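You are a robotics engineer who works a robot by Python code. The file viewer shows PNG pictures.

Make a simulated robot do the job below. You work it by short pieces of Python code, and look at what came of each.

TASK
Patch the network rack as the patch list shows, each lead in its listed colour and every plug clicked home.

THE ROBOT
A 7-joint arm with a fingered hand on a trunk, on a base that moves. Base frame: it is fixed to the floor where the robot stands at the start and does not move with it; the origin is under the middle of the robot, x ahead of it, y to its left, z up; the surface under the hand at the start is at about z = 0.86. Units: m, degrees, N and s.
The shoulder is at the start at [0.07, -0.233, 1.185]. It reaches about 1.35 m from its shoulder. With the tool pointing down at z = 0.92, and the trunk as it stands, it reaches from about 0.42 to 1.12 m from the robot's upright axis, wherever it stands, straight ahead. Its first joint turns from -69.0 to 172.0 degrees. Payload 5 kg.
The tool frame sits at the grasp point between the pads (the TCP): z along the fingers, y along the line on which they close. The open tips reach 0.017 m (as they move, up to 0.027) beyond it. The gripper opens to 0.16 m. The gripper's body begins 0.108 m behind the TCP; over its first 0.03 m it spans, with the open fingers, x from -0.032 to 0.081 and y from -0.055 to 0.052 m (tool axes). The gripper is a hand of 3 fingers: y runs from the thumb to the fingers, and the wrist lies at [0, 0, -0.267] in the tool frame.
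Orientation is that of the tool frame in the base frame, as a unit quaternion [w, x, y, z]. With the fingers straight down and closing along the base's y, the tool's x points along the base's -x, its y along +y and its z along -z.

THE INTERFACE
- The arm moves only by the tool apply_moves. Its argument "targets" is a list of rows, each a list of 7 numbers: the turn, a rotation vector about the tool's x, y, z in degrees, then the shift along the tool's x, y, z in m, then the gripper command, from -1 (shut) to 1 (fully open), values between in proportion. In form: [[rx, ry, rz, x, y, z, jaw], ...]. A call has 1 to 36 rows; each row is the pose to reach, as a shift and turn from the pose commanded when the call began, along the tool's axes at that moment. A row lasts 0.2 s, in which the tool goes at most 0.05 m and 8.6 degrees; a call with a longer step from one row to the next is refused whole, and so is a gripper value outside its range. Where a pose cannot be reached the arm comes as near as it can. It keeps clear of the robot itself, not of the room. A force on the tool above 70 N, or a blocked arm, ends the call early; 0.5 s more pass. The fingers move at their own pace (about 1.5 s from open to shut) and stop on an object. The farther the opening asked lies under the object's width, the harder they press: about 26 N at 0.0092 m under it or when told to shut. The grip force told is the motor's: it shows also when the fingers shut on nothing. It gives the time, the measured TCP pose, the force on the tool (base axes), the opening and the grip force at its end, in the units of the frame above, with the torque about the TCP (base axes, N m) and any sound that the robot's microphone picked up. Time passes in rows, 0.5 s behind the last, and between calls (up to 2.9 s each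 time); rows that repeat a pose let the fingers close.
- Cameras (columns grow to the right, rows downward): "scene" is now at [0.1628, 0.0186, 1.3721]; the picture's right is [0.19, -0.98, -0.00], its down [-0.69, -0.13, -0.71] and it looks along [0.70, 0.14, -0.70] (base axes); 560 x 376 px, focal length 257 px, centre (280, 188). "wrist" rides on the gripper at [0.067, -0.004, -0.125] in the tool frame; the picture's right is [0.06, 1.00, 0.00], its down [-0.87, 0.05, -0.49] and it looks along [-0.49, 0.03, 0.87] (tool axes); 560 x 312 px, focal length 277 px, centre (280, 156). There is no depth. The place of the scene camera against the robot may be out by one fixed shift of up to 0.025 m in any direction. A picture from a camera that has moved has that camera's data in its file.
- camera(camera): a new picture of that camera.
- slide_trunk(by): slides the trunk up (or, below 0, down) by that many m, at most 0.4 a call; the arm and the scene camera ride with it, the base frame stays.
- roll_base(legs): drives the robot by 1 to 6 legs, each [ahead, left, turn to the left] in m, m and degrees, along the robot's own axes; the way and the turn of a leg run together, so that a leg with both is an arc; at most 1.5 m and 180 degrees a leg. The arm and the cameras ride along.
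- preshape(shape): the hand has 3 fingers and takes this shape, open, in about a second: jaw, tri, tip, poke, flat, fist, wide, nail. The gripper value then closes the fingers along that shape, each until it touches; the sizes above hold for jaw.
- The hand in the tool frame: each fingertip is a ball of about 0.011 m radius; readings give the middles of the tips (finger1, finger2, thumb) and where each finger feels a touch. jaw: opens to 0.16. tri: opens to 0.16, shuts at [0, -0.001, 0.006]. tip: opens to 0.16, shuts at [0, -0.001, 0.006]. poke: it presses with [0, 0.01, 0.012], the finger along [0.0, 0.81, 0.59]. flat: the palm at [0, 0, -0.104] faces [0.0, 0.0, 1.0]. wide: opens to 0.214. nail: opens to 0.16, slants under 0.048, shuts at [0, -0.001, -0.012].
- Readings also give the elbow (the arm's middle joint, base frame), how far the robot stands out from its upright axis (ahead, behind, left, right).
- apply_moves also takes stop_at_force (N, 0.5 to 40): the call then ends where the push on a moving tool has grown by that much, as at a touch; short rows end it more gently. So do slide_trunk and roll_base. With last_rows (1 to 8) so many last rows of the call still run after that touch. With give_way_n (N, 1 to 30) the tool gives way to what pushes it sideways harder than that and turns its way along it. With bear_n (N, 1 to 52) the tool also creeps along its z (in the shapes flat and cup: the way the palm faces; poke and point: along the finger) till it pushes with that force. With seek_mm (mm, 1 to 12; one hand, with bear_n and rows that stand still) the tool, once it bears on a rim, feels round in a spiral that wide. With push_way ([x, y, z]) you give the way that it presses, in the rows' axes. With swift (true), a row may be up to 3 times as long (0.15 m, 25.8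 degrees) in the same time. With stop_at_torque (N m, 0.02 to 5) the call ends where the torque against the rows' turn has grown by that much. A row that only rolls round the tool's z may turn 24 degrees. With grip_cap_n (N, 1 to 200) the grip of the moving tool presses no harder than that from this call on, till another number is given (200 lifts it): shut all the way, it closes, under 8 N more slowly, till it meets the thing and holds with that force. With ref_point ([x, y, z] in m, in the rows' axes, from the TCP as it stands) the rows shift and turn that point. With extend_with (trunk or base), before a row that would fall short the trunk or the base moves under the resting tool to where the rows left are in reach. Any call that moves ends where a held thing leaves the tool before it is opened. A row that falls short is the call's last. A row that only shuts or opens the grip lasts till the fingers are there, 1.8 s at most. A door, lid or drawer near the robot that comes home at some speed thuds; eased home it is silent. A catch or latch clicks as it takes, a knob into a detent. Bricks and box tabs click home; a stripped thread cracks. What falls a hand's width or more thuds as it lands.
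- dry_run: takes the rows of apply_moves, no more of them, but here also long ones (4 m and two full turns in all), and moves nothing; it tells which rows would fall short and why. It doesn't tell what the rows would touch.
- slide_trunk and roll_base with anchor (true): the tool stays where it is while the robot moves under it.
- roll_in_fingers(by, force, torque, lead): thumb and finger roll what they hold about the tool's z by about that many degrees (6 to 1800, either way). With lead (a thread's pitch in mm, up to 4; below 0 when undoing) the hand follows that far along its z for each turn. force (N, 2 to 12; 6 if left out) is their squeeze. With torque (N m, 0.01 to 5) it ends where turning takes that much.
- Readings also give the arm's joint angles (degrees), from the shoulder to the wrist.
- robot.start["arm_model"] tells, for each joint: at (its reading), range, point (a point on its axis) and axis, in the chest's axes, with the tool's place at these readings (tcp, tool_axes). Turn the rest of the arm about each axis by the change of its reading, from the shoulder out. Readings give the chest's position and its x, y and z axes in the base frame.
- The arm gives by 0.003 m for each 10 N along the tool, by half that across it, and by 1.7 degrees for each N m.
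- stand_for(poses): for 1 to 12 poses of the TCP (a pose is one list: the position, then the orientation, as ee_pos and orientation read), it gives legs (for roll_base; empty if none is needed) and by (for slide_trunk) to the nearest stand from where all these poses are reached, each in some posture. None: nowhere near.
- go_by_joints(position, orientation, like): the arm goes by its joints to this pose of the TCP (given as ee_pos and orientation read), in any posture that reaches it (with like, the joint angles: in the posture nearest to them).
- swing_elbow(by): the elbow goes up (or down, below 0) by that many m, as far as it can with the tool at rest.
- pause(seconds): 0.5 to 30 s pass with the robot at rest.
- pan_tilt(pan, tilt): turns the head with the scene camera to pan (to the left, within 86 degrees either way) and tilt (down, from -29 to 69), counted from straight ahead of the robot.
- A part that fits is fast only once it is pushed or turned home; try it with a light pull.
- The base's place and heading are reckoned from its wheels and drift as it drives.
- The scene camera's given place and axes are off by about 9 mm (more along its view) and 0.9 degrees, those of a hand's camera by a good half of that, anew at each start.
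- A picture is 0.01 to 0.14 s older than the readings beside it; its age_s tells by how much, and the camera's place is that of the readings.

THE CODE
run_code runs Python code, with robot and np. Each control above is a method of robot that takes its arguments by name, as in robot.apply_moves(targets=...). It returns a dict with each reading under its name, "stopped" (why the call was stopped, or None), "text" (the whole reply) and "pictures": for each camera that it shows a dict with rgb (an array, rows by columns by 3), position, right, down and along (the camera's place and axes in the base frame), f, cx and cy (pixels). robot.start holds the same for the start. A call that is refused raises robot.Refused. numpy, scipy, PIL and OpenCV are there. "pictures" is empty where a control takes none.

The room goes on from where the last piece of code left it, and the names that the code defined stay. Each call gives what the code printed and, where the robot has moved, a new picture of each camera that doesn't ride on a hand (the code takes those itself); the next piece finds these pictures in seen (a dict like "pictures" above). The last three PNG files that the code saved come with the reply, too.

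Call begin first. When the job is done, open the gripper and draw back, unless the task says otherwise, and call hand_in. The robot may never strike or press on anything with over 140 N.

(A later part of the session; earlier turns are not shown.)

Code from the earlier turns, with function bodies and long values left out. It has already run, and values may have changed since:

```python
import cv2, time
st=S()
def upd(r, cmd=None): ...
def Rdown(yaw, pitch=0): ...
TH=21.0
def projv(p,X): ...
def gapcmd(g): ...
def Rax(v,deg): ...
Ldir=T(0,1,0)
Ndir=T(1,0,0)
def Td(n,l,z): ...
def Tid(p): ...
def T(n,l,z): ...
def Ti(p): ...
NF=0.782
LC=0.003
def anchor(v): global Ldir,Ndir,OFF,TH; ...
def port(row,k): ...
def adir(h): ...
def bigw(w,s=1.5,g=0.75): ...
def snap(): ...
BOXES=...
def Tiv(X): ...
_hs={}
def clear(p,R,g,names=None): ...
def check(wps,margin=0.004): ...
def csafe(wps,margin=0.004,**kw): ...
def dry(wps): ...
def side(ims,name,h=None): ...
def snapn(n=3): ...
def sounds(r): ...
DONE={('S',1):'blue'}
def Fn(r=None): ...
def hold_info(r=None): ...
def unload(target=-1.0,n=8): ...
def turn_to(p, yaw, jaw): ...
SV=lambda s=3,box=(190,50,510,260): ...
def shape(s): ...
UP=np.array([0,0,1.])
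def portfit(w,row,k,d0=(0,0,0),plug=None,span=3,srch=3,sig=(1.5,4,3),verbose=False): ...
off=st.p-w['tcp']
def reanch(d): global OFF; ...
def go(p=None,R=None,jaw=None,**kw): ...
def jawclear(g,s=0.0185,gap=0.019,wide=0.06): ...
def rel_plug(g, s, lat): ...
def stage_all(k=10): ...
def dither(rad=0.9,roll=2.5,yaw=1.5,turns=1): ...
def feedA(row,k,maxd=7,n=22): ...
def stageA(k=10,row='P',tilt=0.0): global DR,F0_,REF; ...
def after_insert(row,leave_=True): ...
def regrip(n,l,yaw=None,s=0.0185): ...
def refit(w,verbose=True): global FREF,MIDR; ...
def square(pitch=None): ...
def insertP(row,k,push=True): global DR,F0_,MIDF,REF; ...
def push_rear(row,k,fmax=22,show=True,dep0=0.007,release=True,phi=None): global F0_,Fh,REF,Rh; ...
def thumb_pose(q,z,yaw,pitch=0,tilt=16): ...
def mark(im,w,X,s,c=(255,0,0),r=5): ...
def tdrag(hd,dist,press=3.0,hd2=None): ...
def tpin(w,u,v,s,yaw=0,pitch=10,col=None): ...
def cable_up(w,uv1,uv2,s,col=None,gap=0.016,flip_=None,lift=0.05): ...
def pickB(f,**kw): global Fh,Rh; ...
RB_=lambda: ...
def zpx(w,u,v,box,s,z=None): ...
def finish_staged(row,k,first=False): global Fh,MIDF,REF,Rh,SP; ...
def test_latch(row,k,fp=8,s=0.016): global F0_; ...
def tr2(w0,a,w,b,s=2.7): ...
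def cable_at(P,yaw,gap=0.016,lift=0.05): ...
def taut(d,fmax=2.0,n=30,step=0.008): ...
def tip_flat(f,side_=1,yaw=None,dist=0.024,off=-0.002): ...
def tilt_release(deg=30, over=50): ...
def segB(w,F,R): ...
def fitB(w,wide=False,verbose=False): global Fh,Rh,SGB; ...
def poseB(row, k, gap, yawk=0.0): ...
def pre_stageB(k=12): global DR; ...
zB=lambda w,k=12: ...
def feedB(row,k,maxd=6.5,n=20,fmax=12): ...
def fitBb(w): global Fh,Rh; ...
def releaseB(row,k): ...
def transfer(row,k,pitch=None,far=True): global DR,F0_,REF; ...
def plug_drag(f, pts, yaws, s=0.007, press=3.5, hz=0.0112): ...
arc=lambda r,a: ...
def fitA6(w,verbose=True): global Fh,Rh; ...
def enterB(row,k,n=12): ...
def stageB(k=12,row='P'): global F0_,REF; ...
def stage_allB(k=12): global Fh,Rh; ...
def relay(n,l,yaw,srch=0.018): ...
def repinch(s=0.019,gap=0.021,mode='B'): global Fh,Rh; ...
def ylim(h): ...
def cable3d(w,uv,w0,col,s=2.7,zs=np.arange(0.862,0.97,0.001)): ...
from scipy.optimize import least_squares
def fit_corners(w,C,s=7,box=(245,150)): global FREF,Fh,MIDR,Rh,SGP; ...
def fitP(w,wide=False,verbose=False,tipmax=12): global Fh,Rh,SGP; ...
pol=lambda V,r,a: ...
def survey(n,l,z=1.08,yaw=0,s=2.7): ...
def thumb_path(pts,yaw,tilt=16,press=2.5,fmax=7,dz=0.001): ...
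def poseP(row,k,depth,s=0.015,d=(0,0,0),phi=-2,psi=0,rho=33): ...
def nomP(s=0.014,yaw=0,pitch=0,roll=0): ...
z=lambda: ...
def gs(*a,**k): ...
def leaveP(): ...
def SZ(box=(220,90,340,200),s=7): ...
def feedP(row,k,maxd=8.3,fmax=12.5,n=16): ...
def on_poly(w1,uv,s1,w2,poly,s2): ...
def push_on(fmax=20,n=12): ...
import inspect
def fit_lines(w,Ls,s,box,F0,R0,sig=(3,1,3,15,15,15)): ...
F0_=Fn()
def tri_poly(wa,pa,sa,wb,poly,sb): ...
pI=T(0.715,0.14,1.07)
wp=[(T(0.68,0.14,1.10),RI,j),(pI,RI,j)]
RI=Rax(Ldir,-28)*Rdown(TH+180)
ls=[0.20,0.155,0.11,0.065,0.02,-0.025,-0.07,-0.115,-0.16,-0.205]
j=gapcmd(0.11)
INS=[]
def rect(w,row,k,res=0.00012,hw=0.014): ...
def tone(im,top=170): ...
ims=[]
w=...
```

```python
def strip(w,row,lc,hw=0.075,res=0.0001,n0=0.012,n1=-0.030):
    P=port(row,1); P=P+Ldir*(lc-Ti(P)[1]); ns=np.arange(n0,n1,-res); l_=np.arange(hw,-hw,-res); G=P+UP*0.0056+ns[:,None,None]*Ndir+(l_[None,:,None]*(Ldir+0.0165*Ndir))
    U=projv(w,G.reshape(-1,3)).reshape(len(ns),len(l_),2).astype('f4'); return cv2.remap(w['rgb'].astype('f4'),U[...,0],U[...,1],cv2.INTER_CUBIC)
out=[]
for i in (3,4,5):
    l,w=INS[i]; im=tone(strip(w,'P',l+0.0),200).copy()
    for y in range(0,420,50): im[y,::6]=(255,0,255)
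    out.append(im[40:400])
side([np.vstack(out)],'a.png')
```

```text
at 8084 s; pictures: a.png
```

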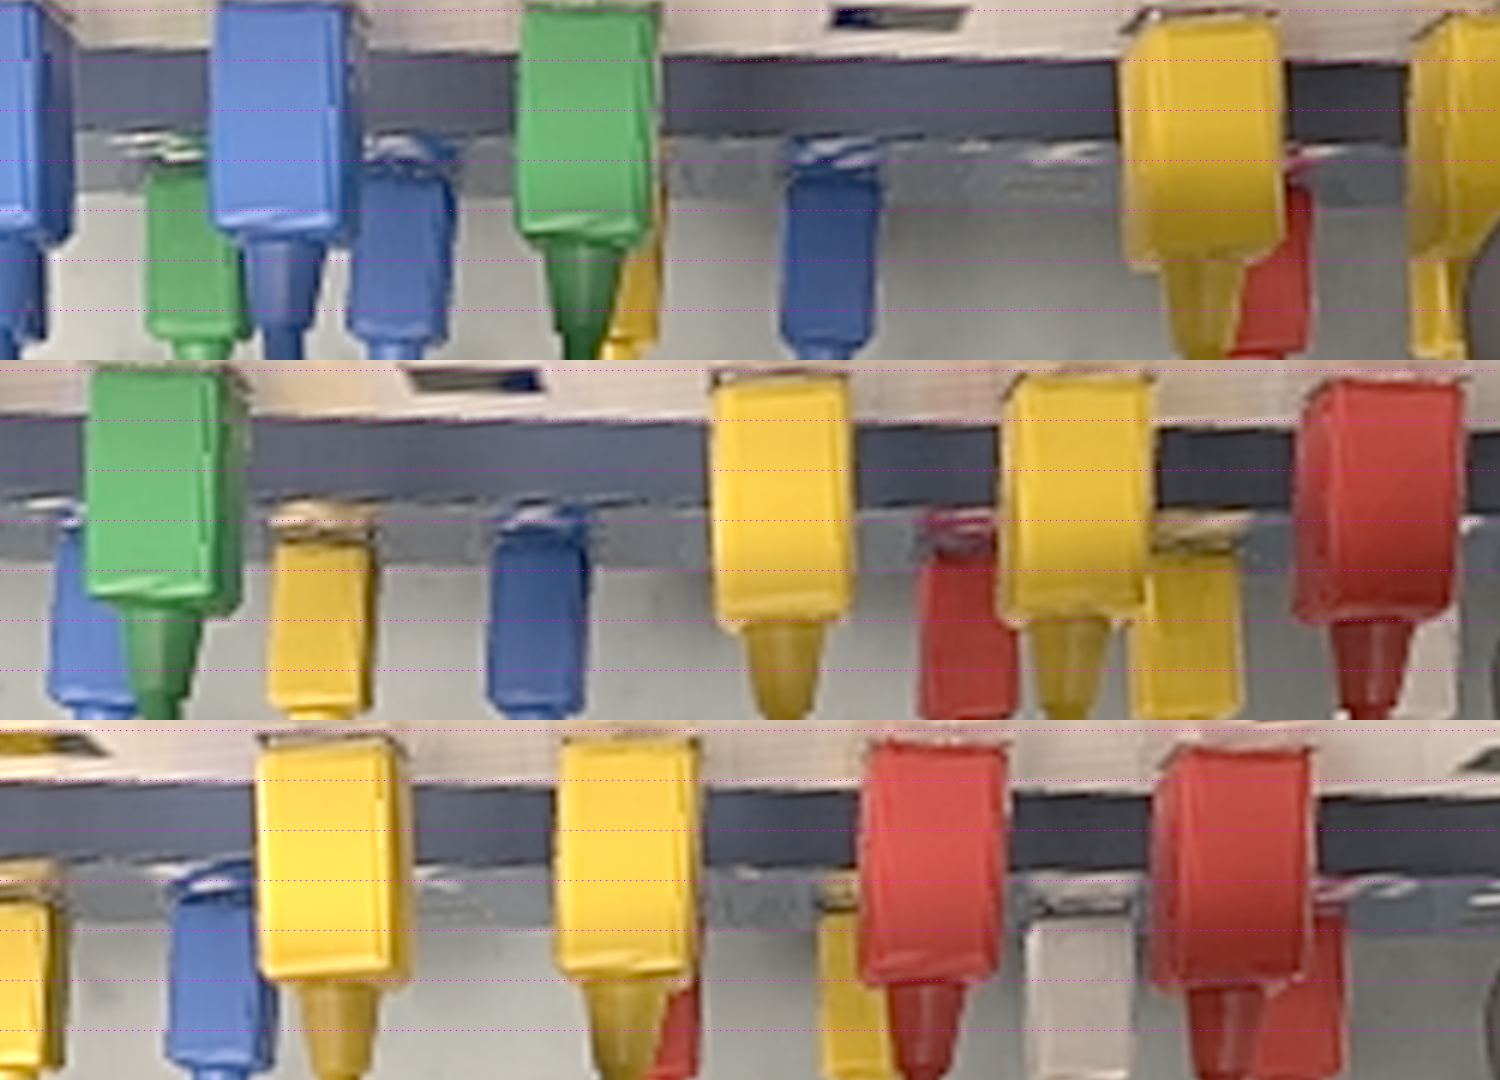

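```python
def strips(idx,row,name,dl=0.0,hw=0.075):
    out=[]
    for i in idx:
        l,w=INS[i]; im=tone(strip(w,row,l+dl,hw=hw,n0=0.016,n1=-0.028),200).copy()
        for y in range(0,440,50): im[y,::6]=(255,0,255)
        out.append(im[50:410])
    side([np.vstack(out)],name)
strips((2,3,4),'S','a.png'); strips((5,6,7),'S','b.png')
```

```text
at 8084 s; pictures: a.png, b.png
```

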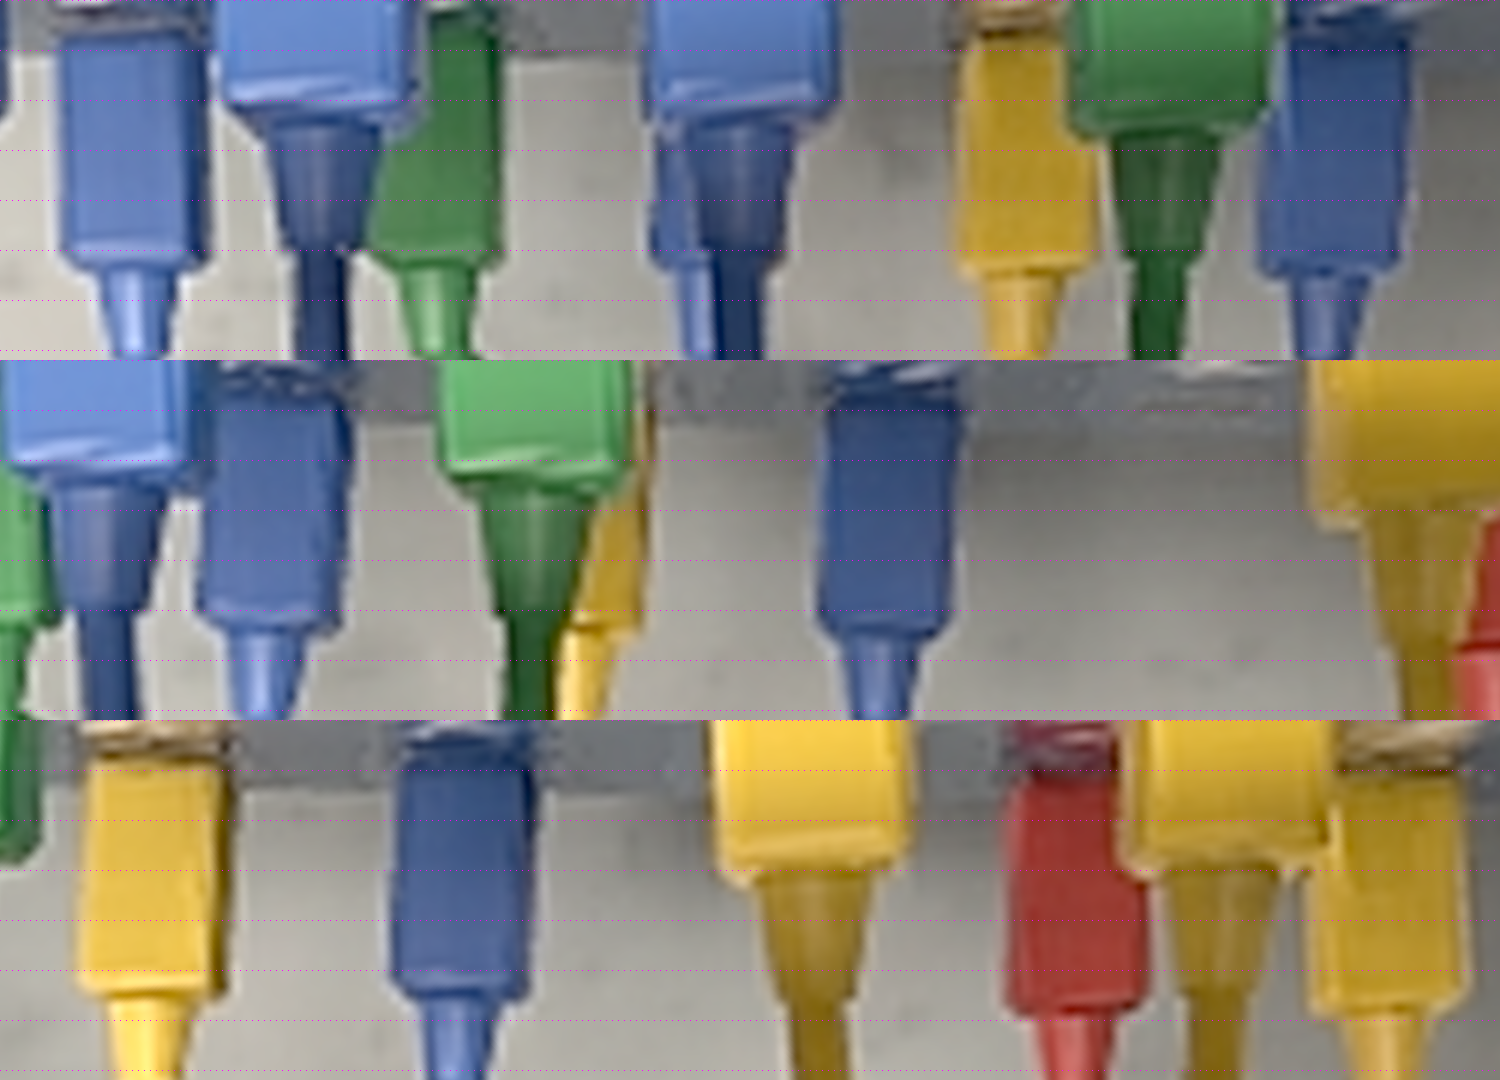

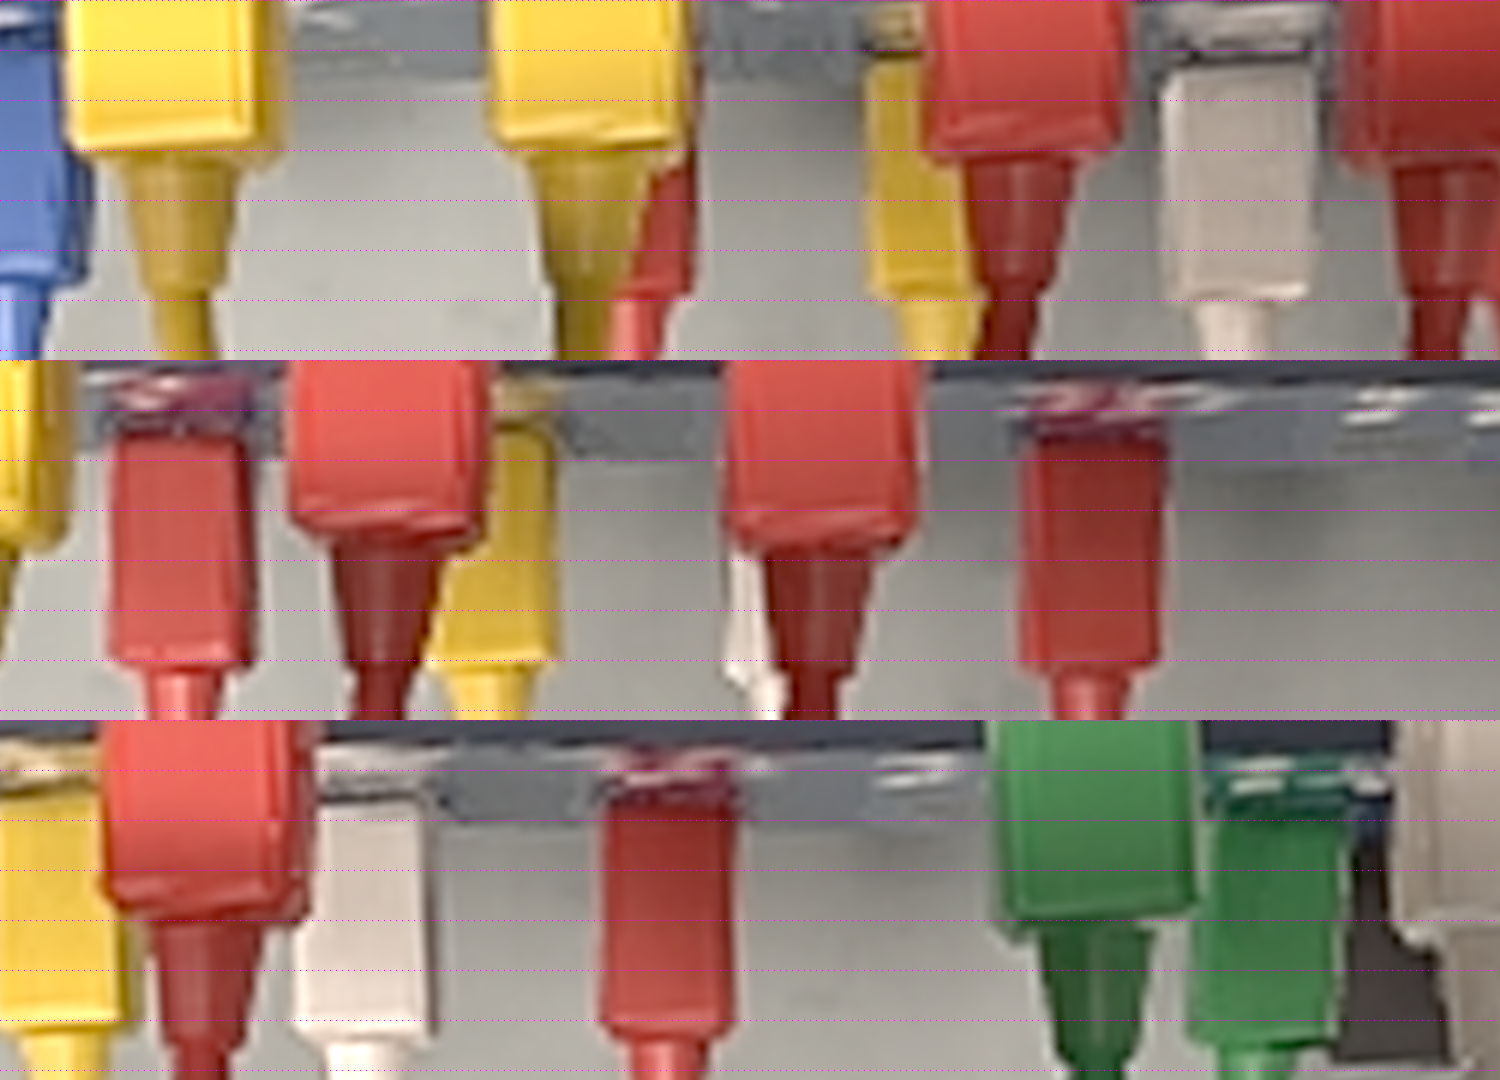

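```python
csafe([(T(0.66,-0.18,1.12),RI,j)],stop_at_force=3); csafe([(T(0.60,-0.12,1.14),Rdown(TH+180),j)],stop_at_force=3); csafe(turn_to(T(0.60,0.0,1.14),0,j),hold=2,stop_at_force=3)
print(BOXES)
```

```text
{'table': ([0.3635, -0.76, 0.828], [1.0, 1.6, 0.86]), 'switch': ([0.782, -0.245, 0.909], [1.0, 0.25, 0.958]), 'panel': ([0.782, -0.245, 0.993], [0.8220000000000001, 0.25, 1.042]), 'bar': ([0.784, -0.235, 1.068], [0.812, 0.24, 1.095]), 'postR': ([0.784, -0.235, 0.86], [0.812, -0.21, 1.09]), 'postL': ([0.784, 0.215, 0.86], [0.812, 0.24, 1.09]), 'wall': ([1.0, -1, 0], [2, 1.3, 3]), 'right': ([-1, -2, 0], [2, -0.75, 3]), 'cabinet': ([0.83, -0.12, 1.34], [1.1, 0.36, 2.2]), 'printer': ([0.55, 0.42, 0.86], [0.75, 0.57, 0.96]), 'mailer': ([0.77, 0.42, 0.86], [1, 0.9, 1.16]), 'mailbox': ([0.77, 0.57, 1.24], [1.1, 1.0, 2]), 'apron': ([0.38, -0.76, 0.76], [0.45, 1.6, 0.83])}
at 8099 s; pictures: scene
```

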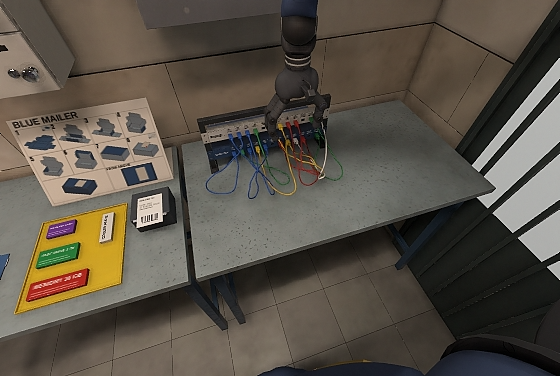

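```python
shape('jaw'); VS=[]
for l in (0.09,-0.02,-0.14):
    csafe([(T(0.68,l,1.075),Rdown(TH,25),1)],step=0.03,hold=3,stop_at_force=3); VS.append(snapn(3))
ob=[]
for w in VS:
    for row,k in (('P',5),('P',10),('S',6),('S',11)):
        u=projv(w,port(row,k)[None])[0]
        if not(30<u[0]<530 and 15<u[1]<297): continue
        d,q_=portfit(w,row,k,(0.004,0,0.001),None,span=0,srch=7,sig=(6,10,6)); print(row,k,(d*1000).round(1),np.round(q_,1),u.round())
        if q_[0]>0.5 and q_[1]>15: ob.append((w,row,k,projv(w,(port(row,k)+Td(*d))[None])[0]))
def res(v): return np.concatenate([projv(w,(port(r_,k)+Td(v[0]+v[3]*Ti(port(r_,k))[1],v[1],v[2])/1000)[None])[0]-u for w,r_,k,u in ob])
s=least_squares(res,np.zeros(4)); print(s.x.round(2),s.fun.round(1)); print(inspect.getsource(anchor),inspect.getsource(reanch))
side([np.vstack([bigw(w,1.4) for w in VS[:2]]),np.vstack([bigw(w,1.4) for w in VS[1:]])],'a.png')
```

```text
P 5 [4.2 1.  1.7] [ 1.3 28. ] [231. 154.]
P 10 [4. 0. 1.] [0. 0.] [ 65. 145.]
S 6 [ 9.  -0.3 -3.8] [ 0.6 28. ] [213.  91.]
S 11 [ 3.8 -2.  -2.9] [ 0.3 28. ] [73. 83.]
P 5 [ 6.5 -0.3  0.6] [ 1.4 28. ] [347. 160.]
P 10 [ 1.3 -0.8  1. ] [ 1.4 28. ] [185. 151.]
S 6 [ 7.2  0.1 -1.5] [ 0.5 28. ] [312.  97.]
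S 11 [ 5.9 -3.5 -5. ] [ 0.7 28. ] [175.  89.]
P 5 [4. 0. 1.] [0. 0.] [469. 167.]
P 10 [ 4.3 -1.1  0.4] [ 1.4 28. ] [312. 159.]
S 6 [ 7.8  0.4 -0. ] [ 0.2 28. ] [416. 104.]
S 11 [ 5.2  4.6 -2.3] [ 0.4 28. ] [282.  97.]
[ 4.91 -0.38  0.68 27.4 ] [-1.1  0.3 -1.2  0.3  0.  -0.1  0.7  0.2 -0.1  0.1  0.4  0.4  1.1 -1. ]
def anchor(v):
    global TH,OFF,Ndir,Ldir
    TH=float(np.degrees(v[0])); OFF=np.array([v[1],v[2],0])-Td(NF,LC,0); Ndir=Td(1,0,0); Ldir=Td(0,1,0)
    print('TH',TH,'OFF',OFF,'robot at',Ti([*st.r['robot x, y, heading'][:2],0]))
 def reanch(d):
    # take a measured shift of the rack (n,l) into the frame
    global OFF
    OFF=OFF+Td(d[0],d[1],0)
at 8117 s; pictures: scene, a.png
```

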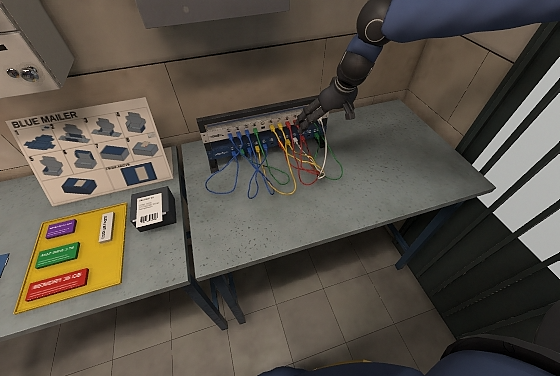

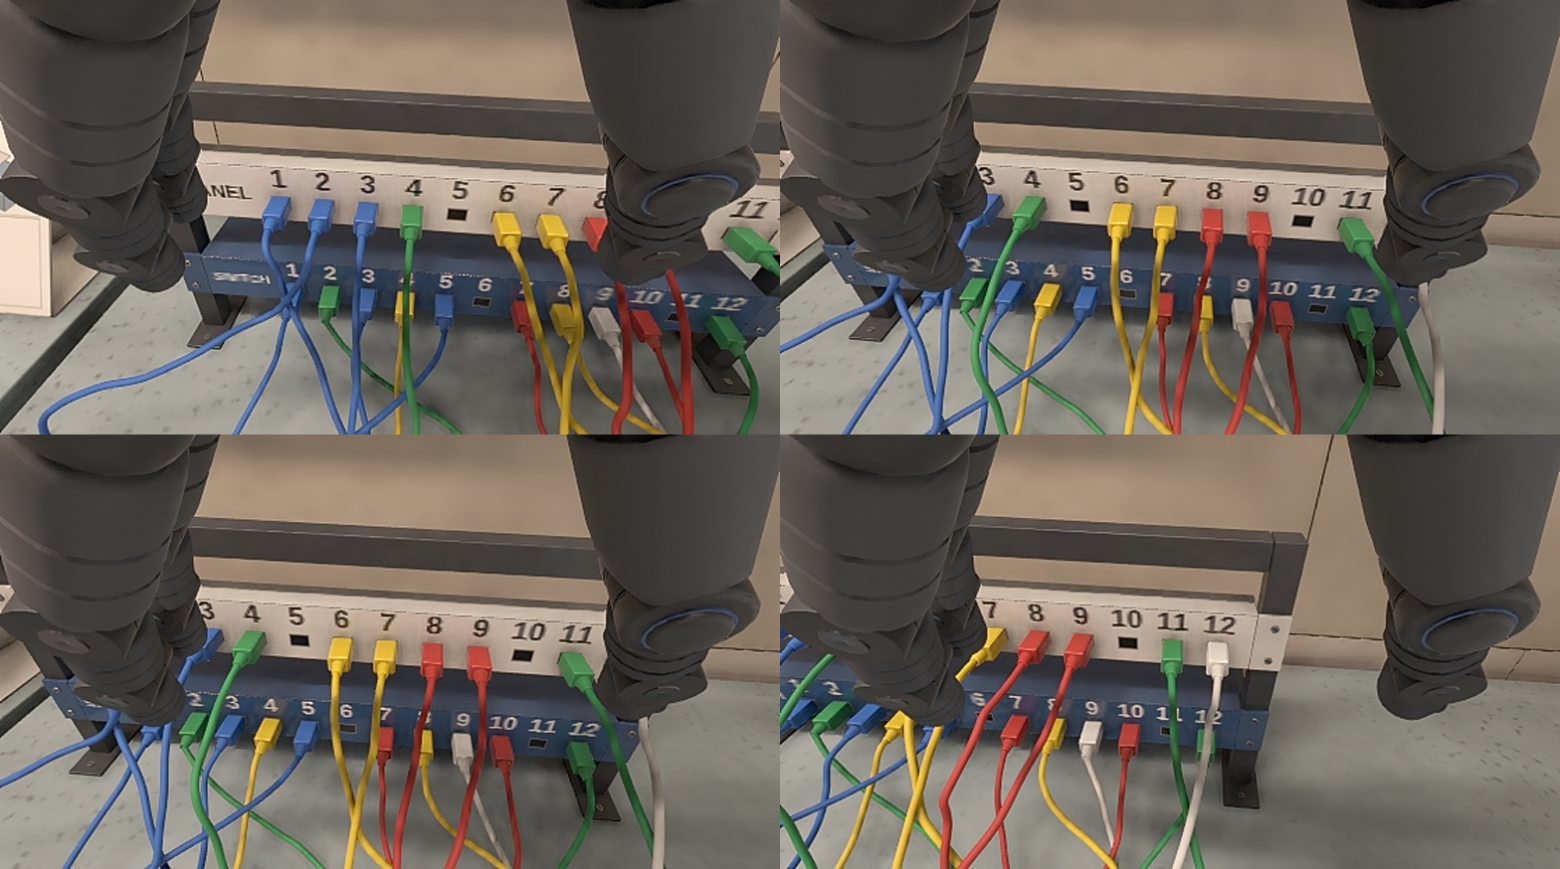

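```python
c_=T(NF+0.0045,LC-0.0004,0); anchor([np.radians(TH-1.45),c_[0],c_[1]]); DR=np.array([0,0,0.0007])
def caps():
    rig=[];soft=[]
    dev={1:-0.02,2:0.01,3:0,4:0,6:-0.015,7:0.012,8:0.02,9:0.025,11:0,12:0.01}
    for (row,k) in DONE:
        l,z_=Ti(port(row,k))[1:]
        for n in np.arange(0.762,0.783,0.005): rig.append([n,l,z_,0.0085,(row=='S')*100+k])
        for n in (0.746,0.751,0.756): rig.append([n,l,z_,0.004,(row=='S')*100+k])
        if row=='P':
            pts=np.array([[0.745,l,z_],[0.72,l+dev[k]*0.2,z_-0.01],[0.69,l+dev[k]*0.6,z_-0.03],[0.66,l+dev[k],z_-0.06],[0.62,l+dev[k],z_-0.11]])
        else: pts=np.array([[0.745,l,z_],[0.72,l,z_-0.01],[0.69,l,z_-0.035],[0.66,l,z_-0.055]])
        for a,b in zip(pts[:-1],pts[1:]):
            for t in np.arange(0,1,0.2): soft.append([*(a+(b-a)*t),0.0025,(row=='S')*100+k])
    return np.array(rig),np.array(soft)
RIG,SOFT=caps()
def tpose(B,g,yaw,tilt,pitch):
    R=Rax(Ldir,-pitch)*Rax(adir(yaw),tilt)*Rdown(TH+yaw); return B-R.apply([0,-0.012-g/2,0.005]),R
def ball(row,k,sl,back=0.0): return port(row,k)+Td(*DR)+Td(-0.0228-0.009-back,0.0118*sl,0.0098)
def score(row,k,sl,g,yaw,tilt,pitch):
    p,R=tpose(ball(row,k,sl,-0.003),g,yaw,tilt,pitch); cb=clear(p,R,g); S=_hs[round(g,3)]; X=Tiv(p+R.apply(S[:,:3])); me=(row=='S')*100+k
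    tip=np.linalg.norm(S[:,:3]-[0,-0.012-g/2,0.005],axis=1)<0.0135
    D=np.linalg.norm(X[:,None]-RIG[None,:,:3],axis=2)-S[:,3:]-RIG[None,:,3]; D[np.ix_(tip,RIG[:,4]==me)]=9
    E=np.linalg.norm(X[:,None]-SOFT[None,:,:3],axis=2)-S[:,3:]-SOFT[None,:,3]; E[np.ix_(tip,SOFT[:,4]==me)]=9
    return cb[0],D[~tip].min(),D[tip].min(),E.min(),cb[1]
for row,k in (('P',6),('S',9),('S',7)):
    out=[]
    for sl in (1,-1):
      for g in (0.10,0.16):
        for yaw in (-30,-15,0,15,30,150,165,180,195,210):
            for tilt in (15,25,35,45,55,65,75):
                for pitch in (0,15,30,45):
                    s=score(row,k,sl,g,yaw,tilt,pitch); out.append((min(s[0]-0.004,s[1],s[3]+0.006),sl,g,yaw,tilt,pitch,np.round(np.array(s[:4])*1000,1).tolist(),s[4]))
    out.sort(key=lambda x:-x[0]); print(row,k)
    for o in [o for o in out if o[3]<100][:5]+[o for o in out if o[3]>100][:4]: print('  ',round(o[0]*1000,1),o[1:])
```

```text
TH 19.320873531117932 OFF [-0.0393 -0.0385  0.    ] robot at [-0.132   0.2498  0.    ]
P 6
   12.3 (-1, 0.16, 0, 15, 15, [16.3, 13.2, 2.4, 8.2], 'panel')
   12.3 (-1, 0.16, 15, 15, 15, [16.3, 13.0, 2.4, 8.2], 'panel')
   12.3 (-1, 0.16, 30, 15, 15, [16.3, 12.7, 2.4, 8.2], 'panel')
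   12.1 (-1, 0.16, 30, 15, 30, [16.1, 13.5, 2.4, 8.2], 'panel')
   12.1 (-1, 0.16, 30, 25, 30, [16.3, 12.1, 2.4, 8.2], 'panel')
   12.3 (1, 0.1, 150, 25, 30, [16.3, 12.9, 23.7, 17.8], 'panel')
   12.3 (1, 0.1, 150, 35, 45, [16.3, 13.4, 23.7, 17.6], 'panel')
   12.3 (1, 0.1, 165, 15, 15, [16.3, 12.7, 23.7, 17.7], 'panel')
   12.3 (1, 0.1, 165, 35, 30, [16.3, 13.4, 23.7, 17.9], 'panel')
S 9
   11.8 (-1, 0.16, 30, 25, 30, [16.3, 12.1, 2.4, 5.8], 'switch')
   9.0 (-1, 0.1, 15, 15, 30, [15.7, 9.0, 2.4, 4.3], 'switch')
   8.4 (-1, 0.16, 30, 35, 45, [16.3, 10.3, 2.4, 2.4], 'switch')
   8.4 (1, 0.16, 30, 35, 45, [16.3, 8.4, 2.1, 5.8], 'switch')
   8.1 (-1, 0.1, 15, 15, 45, [14.0, 8.1, 2.4, 4.6], 'switch')
   1.9 (-1, 0.1, 180, 25, 45, [14.0, 3.0, 2.4, -4.1], 'switch')
   1.9 (1, 0.1, 180, 25, 30, [15.6, 2.7, 2.4, -4.1], 'switch')
   1.8 (-1, 0.1, 150, 25, 45, [15.2, 6.4, 2.4, -4.2], 'switch')
   1.2 (-1, 0.16, 180, 35, 30, [15.9, 7.4, 2.4, -4.8], 'switch')
S 7
   2.9 (-1, 0.16, 0, 55, 30, [16.3, 4.1, 1.4, -3.1], 'switch')
   2.5 (-1, 0.16, -15, 55, 30, [15.4, 2.5, 1.6, -1.0], 'switch')
   2.3 (-1, 0.16, 0, 55, 45, [15.9, 2.3, 1.4, 2.0], 'switch')
   2.0 (-1, 0.16, 15, 65, 45, [16.3, 2.0, 0.4, 4.3], 'switch')
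   1.9 (-1, 0.16, -30, 55, 30, [14.2, 1.9, 1.4, -3.1], 'switch')
   12.3 (1, 0.1, 150, 35, 45, [16.3, 13.4, 23.7, 8.6], 'switch')
   12.3 (1, 0.1, 165, 35, 30, [16.3, 13.4, 23.7, 12.7], 'switch')
   12.3 (1, 0.16, 150, 55, 45, [16.3, 14.6, 22.3, 11.9], 'switch')
   12.3 (1, 0.16, 165, 45, 30, [16.3, 12.3, 23.7, 9.6], 'switch')
at 8117 s; pictures: none, as the robot has not moved
```

```python
G6=(0.10,165,35,30); jj=gapcmd(0.10)
p6,R6=tpose(ball('P',6,1,0.010),*G6); zt=R6.apply([0,0,1])
csafe([(T(0.62,0.0,1.13),Rdown(TH),jj)],stop_at_force=3); csafe(turn_to(T(0.62,0.03,1.14),165,jj),stop_at_force=3)
wp=[(p6-zt*0.09,R6,jj),(p6-zt*0.025,R6,jj)]; print(dry(wp)[:200], check(wp)); 
p7,R7=tpose(ball('S',7,1,0.0),*G6); print(dry(wp+[(p7,R7,jj)])[:200])
csafe(wp,step=0.025,hold=3,stop_at_force=3); w=snapn(3); print(w['tips'],Ti(st.r['elbow']).round(2))
def rawz(w,X,hw=70,s=6,top=150,marks=()):
    u=projv(w,X[None])[0]; x0=int(np.clip(u[0]-hw,0,560-2*hw)); y0=int(np.clip(u[1]-hw,0,312-2*hw)); im=tone(cv2.resize(w['rgb'][y0:y0+2*hw,x0:x0+2*hw].astype('f4'),None,fx=s,fy=s,interpolation=cv2.INTER_CUBIC),top).copy()
    for m in marks:
        q=(projv(w,m[None])[0]-[x0,y0]+0.5)*s; cv2.circle(im,(int(q[0]),int(q[1])),3,(255,0,255),-1)
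    return im
def corners(row,k): return [port(row,k)+Td(*DR)+Td(a,b,c) for a in(0,-0.0228) for b in(-0.0067,0.0067) for c in(-0.0055,0.0055) if a<0 or c>0]
thumbw=lambda w:w['tcp']+w['R'].apply(w['tips'][2])
side([rawz(w,port('P',6)-Ndir*0.02,marks=corners('P',6)+corners('P',7)+[thumbw(w)],s=5),SV(3.0)],'a.png')
```

```text
every row is in reach
fingertips at the last pose, as now bent (base frame): [[0.629, 0.136, 1.097], [0.603, 0.135, 1.082], [0.637, 0.246, 1.043]] (0.0363, 'panel', 14)
every row is in reach
fingertips at the last pose, as now bent (base frame): [[0.66, 0.099, 0.993], [0.634, 0.098, 0.979], [0.668, 0.209, 0.939]]
[[ 0.0149  0.0602  0.006 ]
 [-0.015   0.0602  0.0062]
 [ 0.0004 -0.0613  0.0049]] [ 0.45 -0.07  1.65]
at 8138 s; pictures: scene, a.png
```

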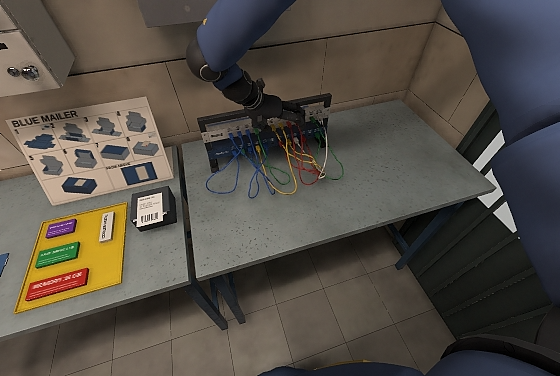

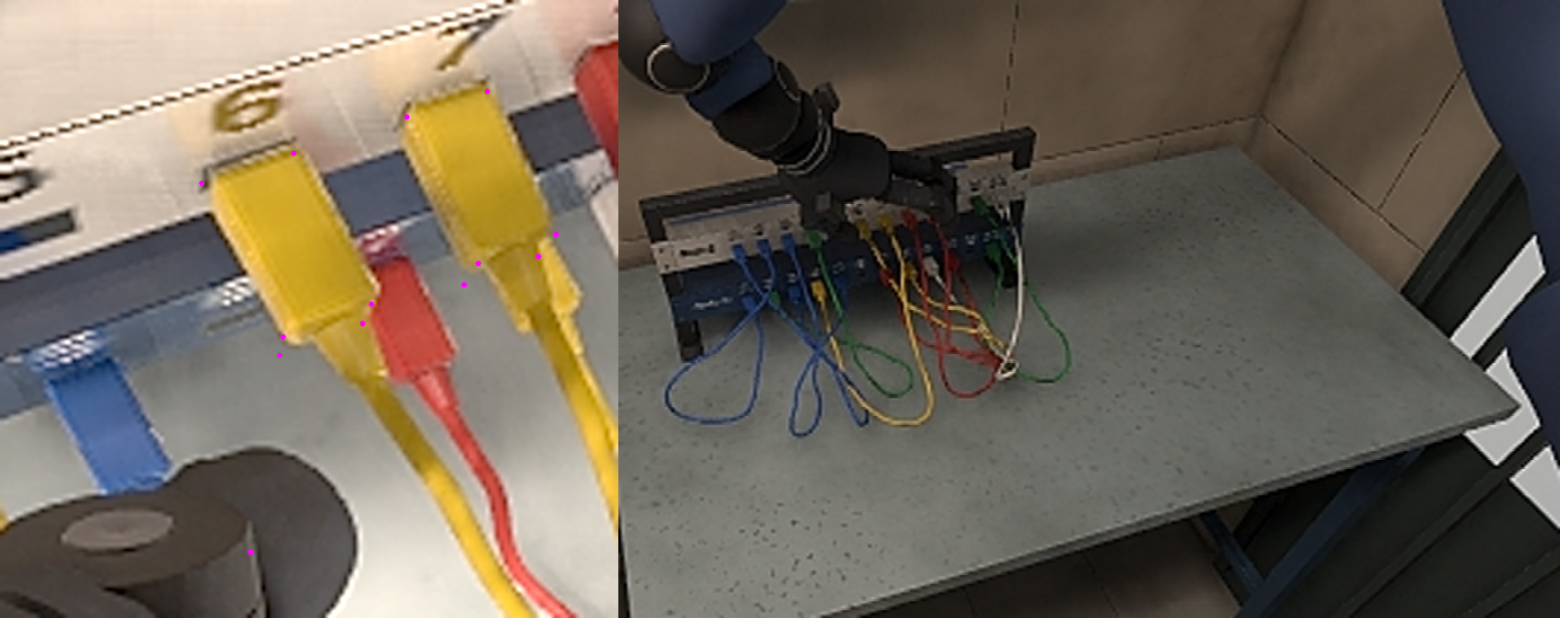

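```python
def thumb_to(B,step=0.006,f=2.5):
    w=snap(); gs(st.p+B-thumbw(w),step=step,hold=3,f=f); return snapn(2)
def thumb_push(row,k,sl,fmax=18,n=22,ratio=0.3):
    global F0_
    F0_=np.mean([upd(robot.pause(seconds=0.6)) and Fn() for _ in range(1)],0) if False else Fn(); rad=np.array([0.77*sl,0.64]); ims=[]; log=[]; f=np.zeros(3); snapped=False; B0=ball(row,k,sl)
    for i in range(n):
        sd=np.clip((f[1:]-rad*ratio*max(-f[0],0))*0.15,-0.5,0.5) if np.linalg.norm(f)>1.2 else np.zeros(2)
        r=go(st.p+Td(1.0,*sd)/1000,hold=2); f=Fn()-F0_; w=snap(); e=Tid(thumbw(w)-B0)*1000; snapped|=any('snap' in s for s in sounds(r))
        log.append('%s F%s %s'%(e.round(1),f.round(1),sounds(r) or '')); ims.append(rawz(w,port(row,k)-Ndir*0.016,hw=36,s=4))
        if f[0]<-fmax or np.linalg.norm(f[1:])>10 or e[0]>6: break
    print('\n'.join(log),'snapped',snapped); hold_info(); side(ims[:1]+ims[-4:],'b.png'); return snapped
w=thumb_to(ball('P',6,1,0.005)); print(Tid(thumbw(w)-ball('P',6,1))*1000,Fn().round(1))
thumb_push('P',6,1); unload(); gs(st.p-Ndir*0.008,step=0.005,hold=2); w=snapn(4); side([rawz(w,port('P',6)-Ndir*0.02,marks=corners('P',6)+corners('P',7),s=6)],'a.png')
```

```text
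[-5.5727 -0.4202 -0.2271] [-0.  -0.  -0.1]
[-4.7 -0.3 -0.7] F[ 0.3 -0.4  0.4] 
[-3.   0.7  0.3] F[0.3 0.1 0.2] 
[-2.1  1.  -0.8] F[0.4 0.1 0.2] 
[-1.1  0.8 -1.8] F[-0.1  0.1  0.5] 
[ 0.2  1.5 -0.5] F[-1.5  0.7  0.1] 
[ 2.   1.9 -0.4] F[-2.4  1.2  1. ] 
[ 2.4  1.6 -0.6] F[-3.2  1.6  1.6] 
[ 2.8  1.7 -0.6] F[-2.6  1.8  1.1] 
[ 4.9  2.5 -0.9] F[-1.9  1.6  1. ] 
[5.1 1.5 1.3] F[-1.1  2.3  0.7] 
[ 5.9  2.1 -0.1] F[-1.3  2.2  0.8] 
[ 8.1  2.9 -0.2] F[-0.5  1.   0.5]  snapped False
gap 0.0993 F 0.1 [ 60.2  60.2 -63.2] [None, None, [1.0, -57.0, 13.0]]
at 8150 s; pictures: scene, b.png, a.png
```

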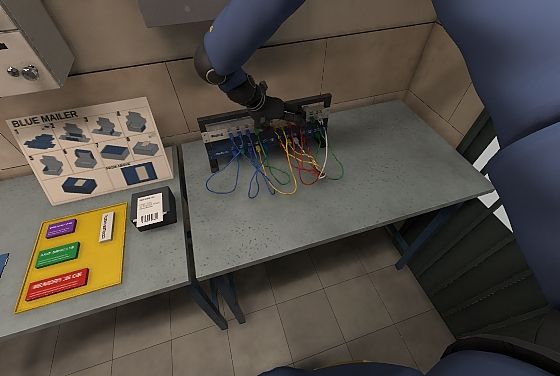

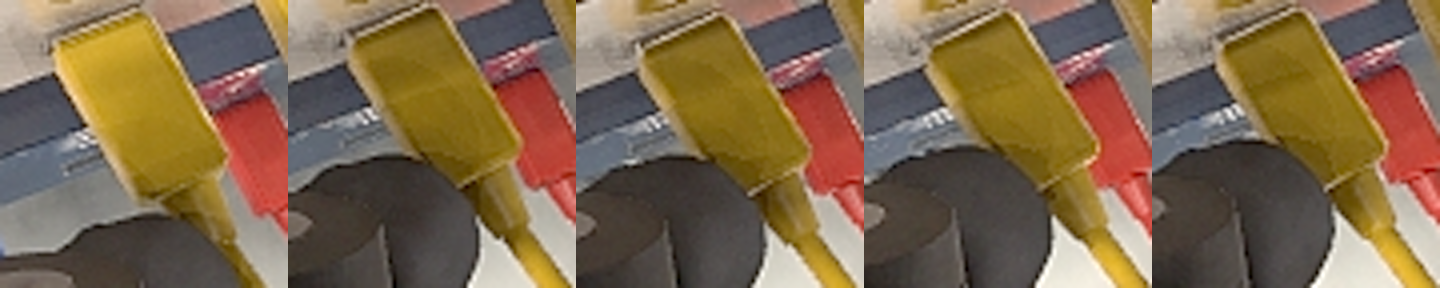

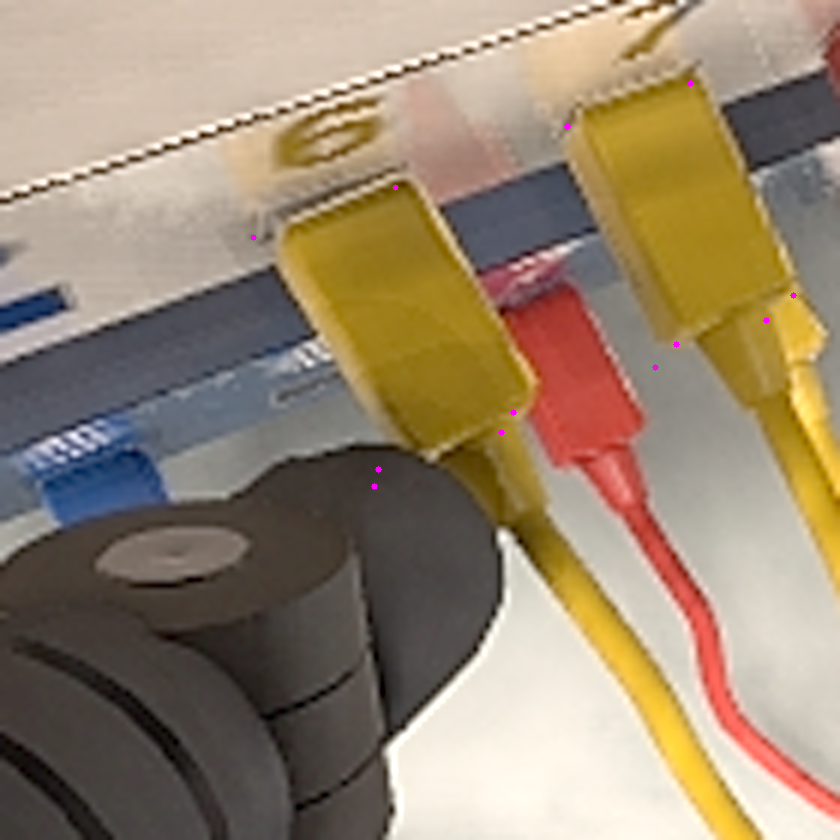

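```python
def thumb_push(row,k,sl,fmax=17,n=22,ratio=0.35,f0=1.5):
    global F0_
    F0_=Fn(); rad=np.array([0.77*sl,0.64]); ims=[]; log=[]; f=np.zeros(3); snapped=False; B0=ball(row,k,sl)
    for i in range(9):
        go(st.p+Td(0,*(-rad*0.9))/1000,hold=2); f=Fn()-F0_
        if f[1:]@rad>f0: break
    w=snap(); print('seat',(Tid(thumbw(w)-B0)*1000).round(1),f.round(1)); ims.append(rawz(w,port(row,k)-Ndir*0.016,hw=36,s=4))
    for i in range(n):
        sd=np.clip((f[1:]-rad*(f0+ratio*max(-f[0],0)))*0.15,-0.5,0.5)
        r=go(st.p+Td(0.9,*sd)/1000,hold=2); f=Fn()-F0_; w=snap(); e=Tid(thumbw(w)-B0)*1000; snapped|=any('snap' in s for s in sounds(r))
        log.append('%s F%s %s'%(e.round(1),f.round(1),sounds(r) or '')); ims.append(rawz(w,port(row,k)-Ndir*0.016,hw=36,s=4))
        if f[0]<-fmax or np.linalg.norm(f[1:])>10 or e[0]>6: break
    print('\n'.join(log),'snapped',snapped); hold_info(); side(ims[:1]+ims[-4:],'b.png'); return snapped
w=thumb_to(ball('P',6,1,0.004))
thumb_push('P',6,1); unload(); gs(st.p+Td(-0.008,0.004,0.003),step=0.005,hold=2); w=snapn(4); side([rawz(w,port('P',6)-Ndir*0.02,marks=corners('P',6)+corners('P',7),s=6)],'a.png')
```

```text
seat [-4.6 -3.  -3.2] [-0.5  1.3  1. ]
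[-4.4 -3.2 -3.5] F[-0.7  1.3  1.1] 
[-4.1 -2.6 -3.8] F[-1.7  1.   0.8] 
[-3.1 -3.3 -2.9] F[-3.3  1.9  1.4] 
[-2.8 -3.9 -2.6] F[-3.6  1.3  1.1] 
[-1.8 -3.  -3. ] F[-5.8  1.5  1.5] 
[-1.9 -3.3 -2.8] F[-7.   1.8  1.8] 
[-1.9 -3.5 -2.9] F[-7.   1.3  1.6] 
[-2.1 -3.5 -2.7] F[-10.5   2.8   2. ] 
[-1.5 -2.9 -3.8] F[-13.    2.9   2.1] 
[-1.2 -2.6 -3.1] F[-13.8   3.1   2.8] 
[-0.9 -2.1 -2.2] F[-15.6   4.    3.7] 
[-0.9 -1.7 -2.9] F[-17.1   4.3   4.7]  snapped False
gap 0.1002 F 0.0 [ 60.2  60.2 -61.7] [None, None, [7.0, -63.0, 10.0]]
at 8167 s; pictures: scene, b.png, a.png
```

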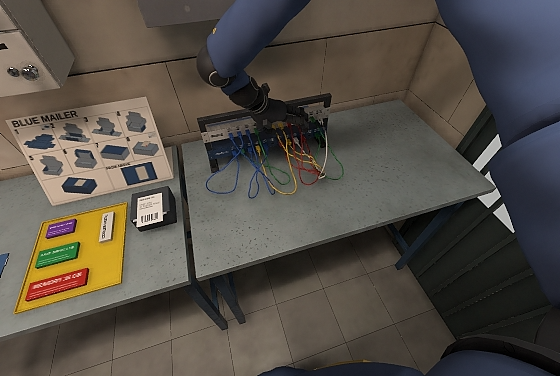

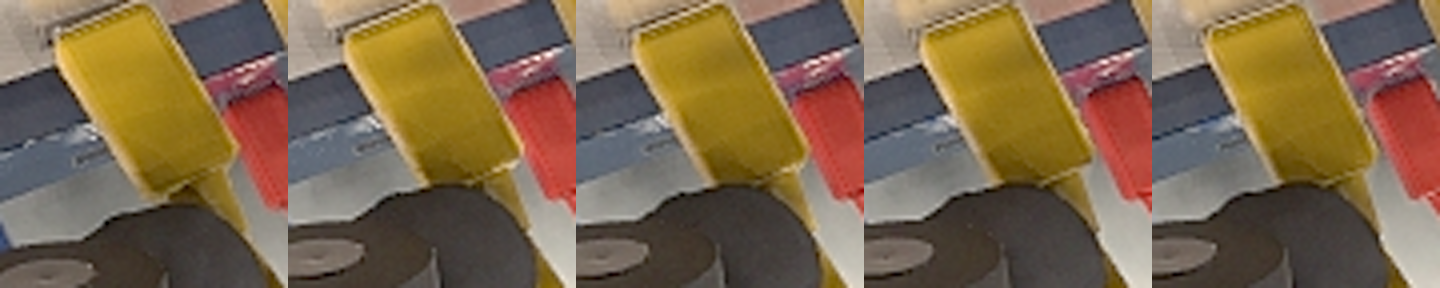

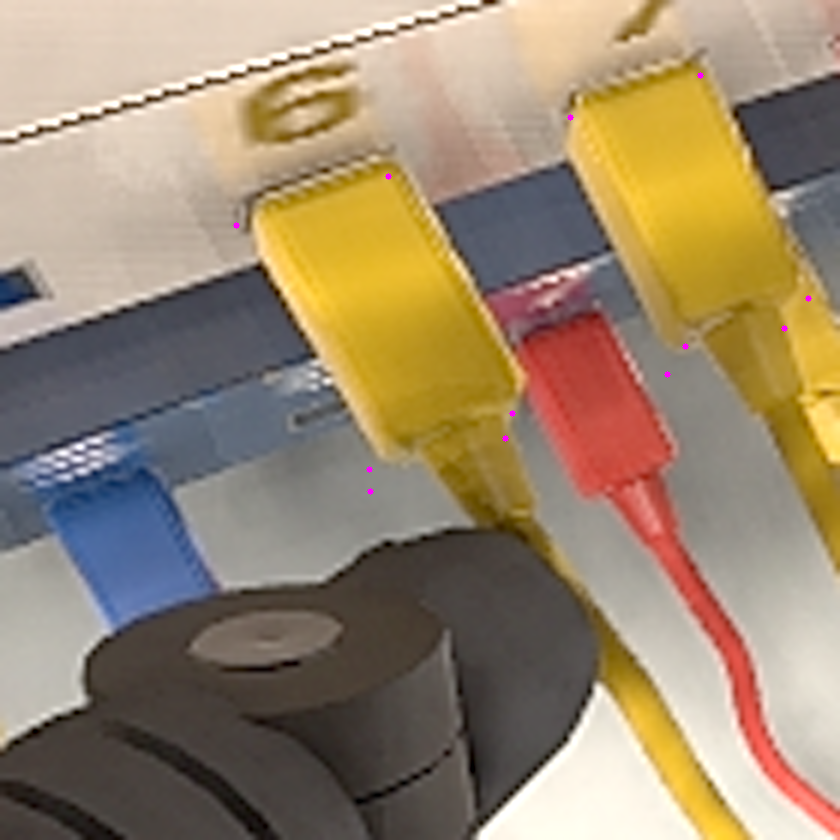

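```python
def pathclear(row,k,sl,G,dirv,ds=np.arange(0,0.15,0.01),back=0.008):
    p,R=tpose(ball(row,k,sl,back),*G); out=[]
    for d in ds:
        q=p-dirv*d; cb=clear(q,R,G[0]); S=_hs[round(G[0],3)]; X=Tiv(q+R.apply(S[:,:3]))
        D=np.linalg.norm(X[:,None]-RIG[None,:,:3],axis=2)-S[:,3:]-RIG[None,:,3]; E=np.linalg.norm(X[:,None]-SOFT[None,:,:3],axis=2)-S[:,3:]-SOFT[None,:,3]
        out.append((round(d,2),round(cb[0]*1000),round(D.min()*1000),int(RIG[D.min(0).argmin(),4]),round(E.min()*1000),int(SOFT[E.min(0).argmin(),4])))
    return out
print(Tid(zt).round(2)); print(pathclear('S',7,1,G6,zt))
d2=Td(0.35,-0.5,-0.8); d2/=np.linalg.norm(d2); print(pathclear('S',7,1,G6,d2))
G9=(0.16,30,25,30); p9,R9=tpose(ball('S',9,-1,0.008),*G9); z9=R9.apply([0,0,1]); print(Tid(z9).round(2)); print(pathclear('S',9,-1,G9,z9))
```

```text
[ 0.28 -0.55 -0.78]
[(np.float64(0.0), 27, 0, 107, 1, 107), (np.float64(0.01), 30, 9, 107, 9, 4), (np.float64(0.02), 33, 13, 4, 4, 4), (np.float64(0.03), 36, 9, 4, -1, 4), (np.float64(0.04), 39, 6, 4, -6, 4), (np.float64(0.05), 43, 8, 4, -3, 4), (np.float64(0.06), 45, 11, 4, 0, 4), (np.float64(0.07), 47, 14, 4, 4, 4), (np.float64(0.08), 50, 17, 4, 7, 4), (np.float64(0.09), 53, 20, 4, 10, 4), (np.float64(0.1), 55, 23, 4, 13, 4), (np.float64(0.11), 58, 25, 4, 16, 4), (np.float64(0.12), 61, 28, 4, 20, 4), (np.float64(0.13), 64, 33, 4, 26, 4), (np.float64(0.14), 67, 38, 4, 32, 4)]
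[(np.float64(0.0), 27, 0, 107, 1, 107), (np.float64(0.01), 31, 9, 107, 10, 4), (np.float64(0.02), 34, 15, 4, 5, 4), (np.float64(0.03), 38, 11, 4, 0, 4), (np.float64(0.04), 42, 10, 4, -3, 4), (np.float64(0.05), 46, 12, 4, 0, 4), (np.float64(0.06), 49, 16, 4, 4, 4), (np.float64(0.07), 52, 19, 4, 6, 6), (np.float64(0.08), 55, 23, 6, 9, 6), (np.float64(0.09), 59, 27, 6, 16, 6), (np.float64(0.1), 62, 31, 4, 20, 4), (np.float64(0.11), 66, 34, 4, 24, 4), (np.float64(0.12), 69, 38, 4, 28, 4), (np.float64(0.13), 73, 43, 4, 33, 4), (np.float64(0.14), 76, 48, 4, 40, 4)]
[ 0.27  0.37 -0.89]
[(np.float64(0.0), 27, 0, 109, 1, 109), (np.float64(0.01), 30, 9, 109, 6, 11), (np.float64(0.02), 33, 14, 110, 6, 11), (np.float64(0.03), 36, 16, 11, 7, 11), (np.float64(0.04), 40, 16, 11, 7, 11), (np.float64(0.05), 42, 17, 11, 7, 11), (np.float64(0.06), 44, 17, 11, 7, 11), (np.float64(0.07), 46, 17, 11, 7, 11), (np.float64(0.08), 49, 16, 11, 7, 11), (np.float64(0.09), 52, 17, 11, 8, 11), (np.float64(0.1), 54, 20, 11, 13, 11), (np.float64(0.11), 57, 25, 11, 18, 11), (np.float64(0.12), 60, 31, 11, 26, 11), (np.float64(0.13), 63, 39, 11, 35, 11), (np.float64(0.14), 67, 47, 11, 44, 11)]
at 8167 s; pictures: none, as the robot has not moved
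```

```python
def polyclear(Bs,G):
    out=[]
    for a,b in zip(Bs[:-1],Bs[1:]):
        for t in (0,0.33,0.66):
            q,R=tpose(a+(b-a)*t,*G); cb=clear(q,R,G[0]); S=_hs[round(G[0],3)]; X=Tiv(q+R.apply(S[:,:3]))
            D=np.linalg.norm(X[:,None]-RIG[None,:,:3],axis=2)-S[:,3:]-RIG[None,:,3]; E=np.linalg.norm(X[:,None]-SOFT[None,:,:3],axis=2)-S[:,3:]-SOFT[None,:,3]
            out.append((round(cb[0]*1000),round(D.min()*1000),round(E.min()*1000),int(SOFT[E.min(0).argmin(),4])))
    return out
B7=[T(0.738,0.046,1.045),T(0.740,0.041,1.0),T(0.741,0.022,0.967),ball('S',7,1,0.006)+Td(0,0.003,0.004)]
pc=polyclear(B7,G6); print(pc); assert min(x[1] for x in pc)>5 and min(x[2] for x in pc)>0
w=snap(); off=st.p-w['tcp']
for B in B7: gs(tpose(B,*G6)[0]+off,R6,step=0.008,hold=1,f=2.5)
w=snapn(4); print(Fn().round(1),Tid(thumbw(w)-ball('S',7,1))*1000); side([rawz(w,port('S',7)-Ndir*0.02,marks=corners('S',7)+corners('S',8)+[thumbw(w)],s=5),SV(3.0)],'a.png')
```

```text
[(32, 25, 27, 6), (31, 16, 17, 6), (30, 9, 10, 6), (30, 2, 2, 4), (29, -2, -3, 4), (31, -4, -7, 4), (29, -2, -7, 4), (27, 5, -1, 4), (26, 12, 5, 4)]
Traceback (most recent call last):
  File "code625", line 10, in <module>
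    pc=polyclear(B7,G6); print(pc); assert min(x[1] for x in pc)>5 and min(x[2] for x in pc)>0
                                           ^^^^^^^^^^^^^^^^^^^^^^^^^^^^^^^^^^^^^^^^^^^^^^^^^^^
AssertionError
at 8167 s; pictures: none, as the robot has not moved
```

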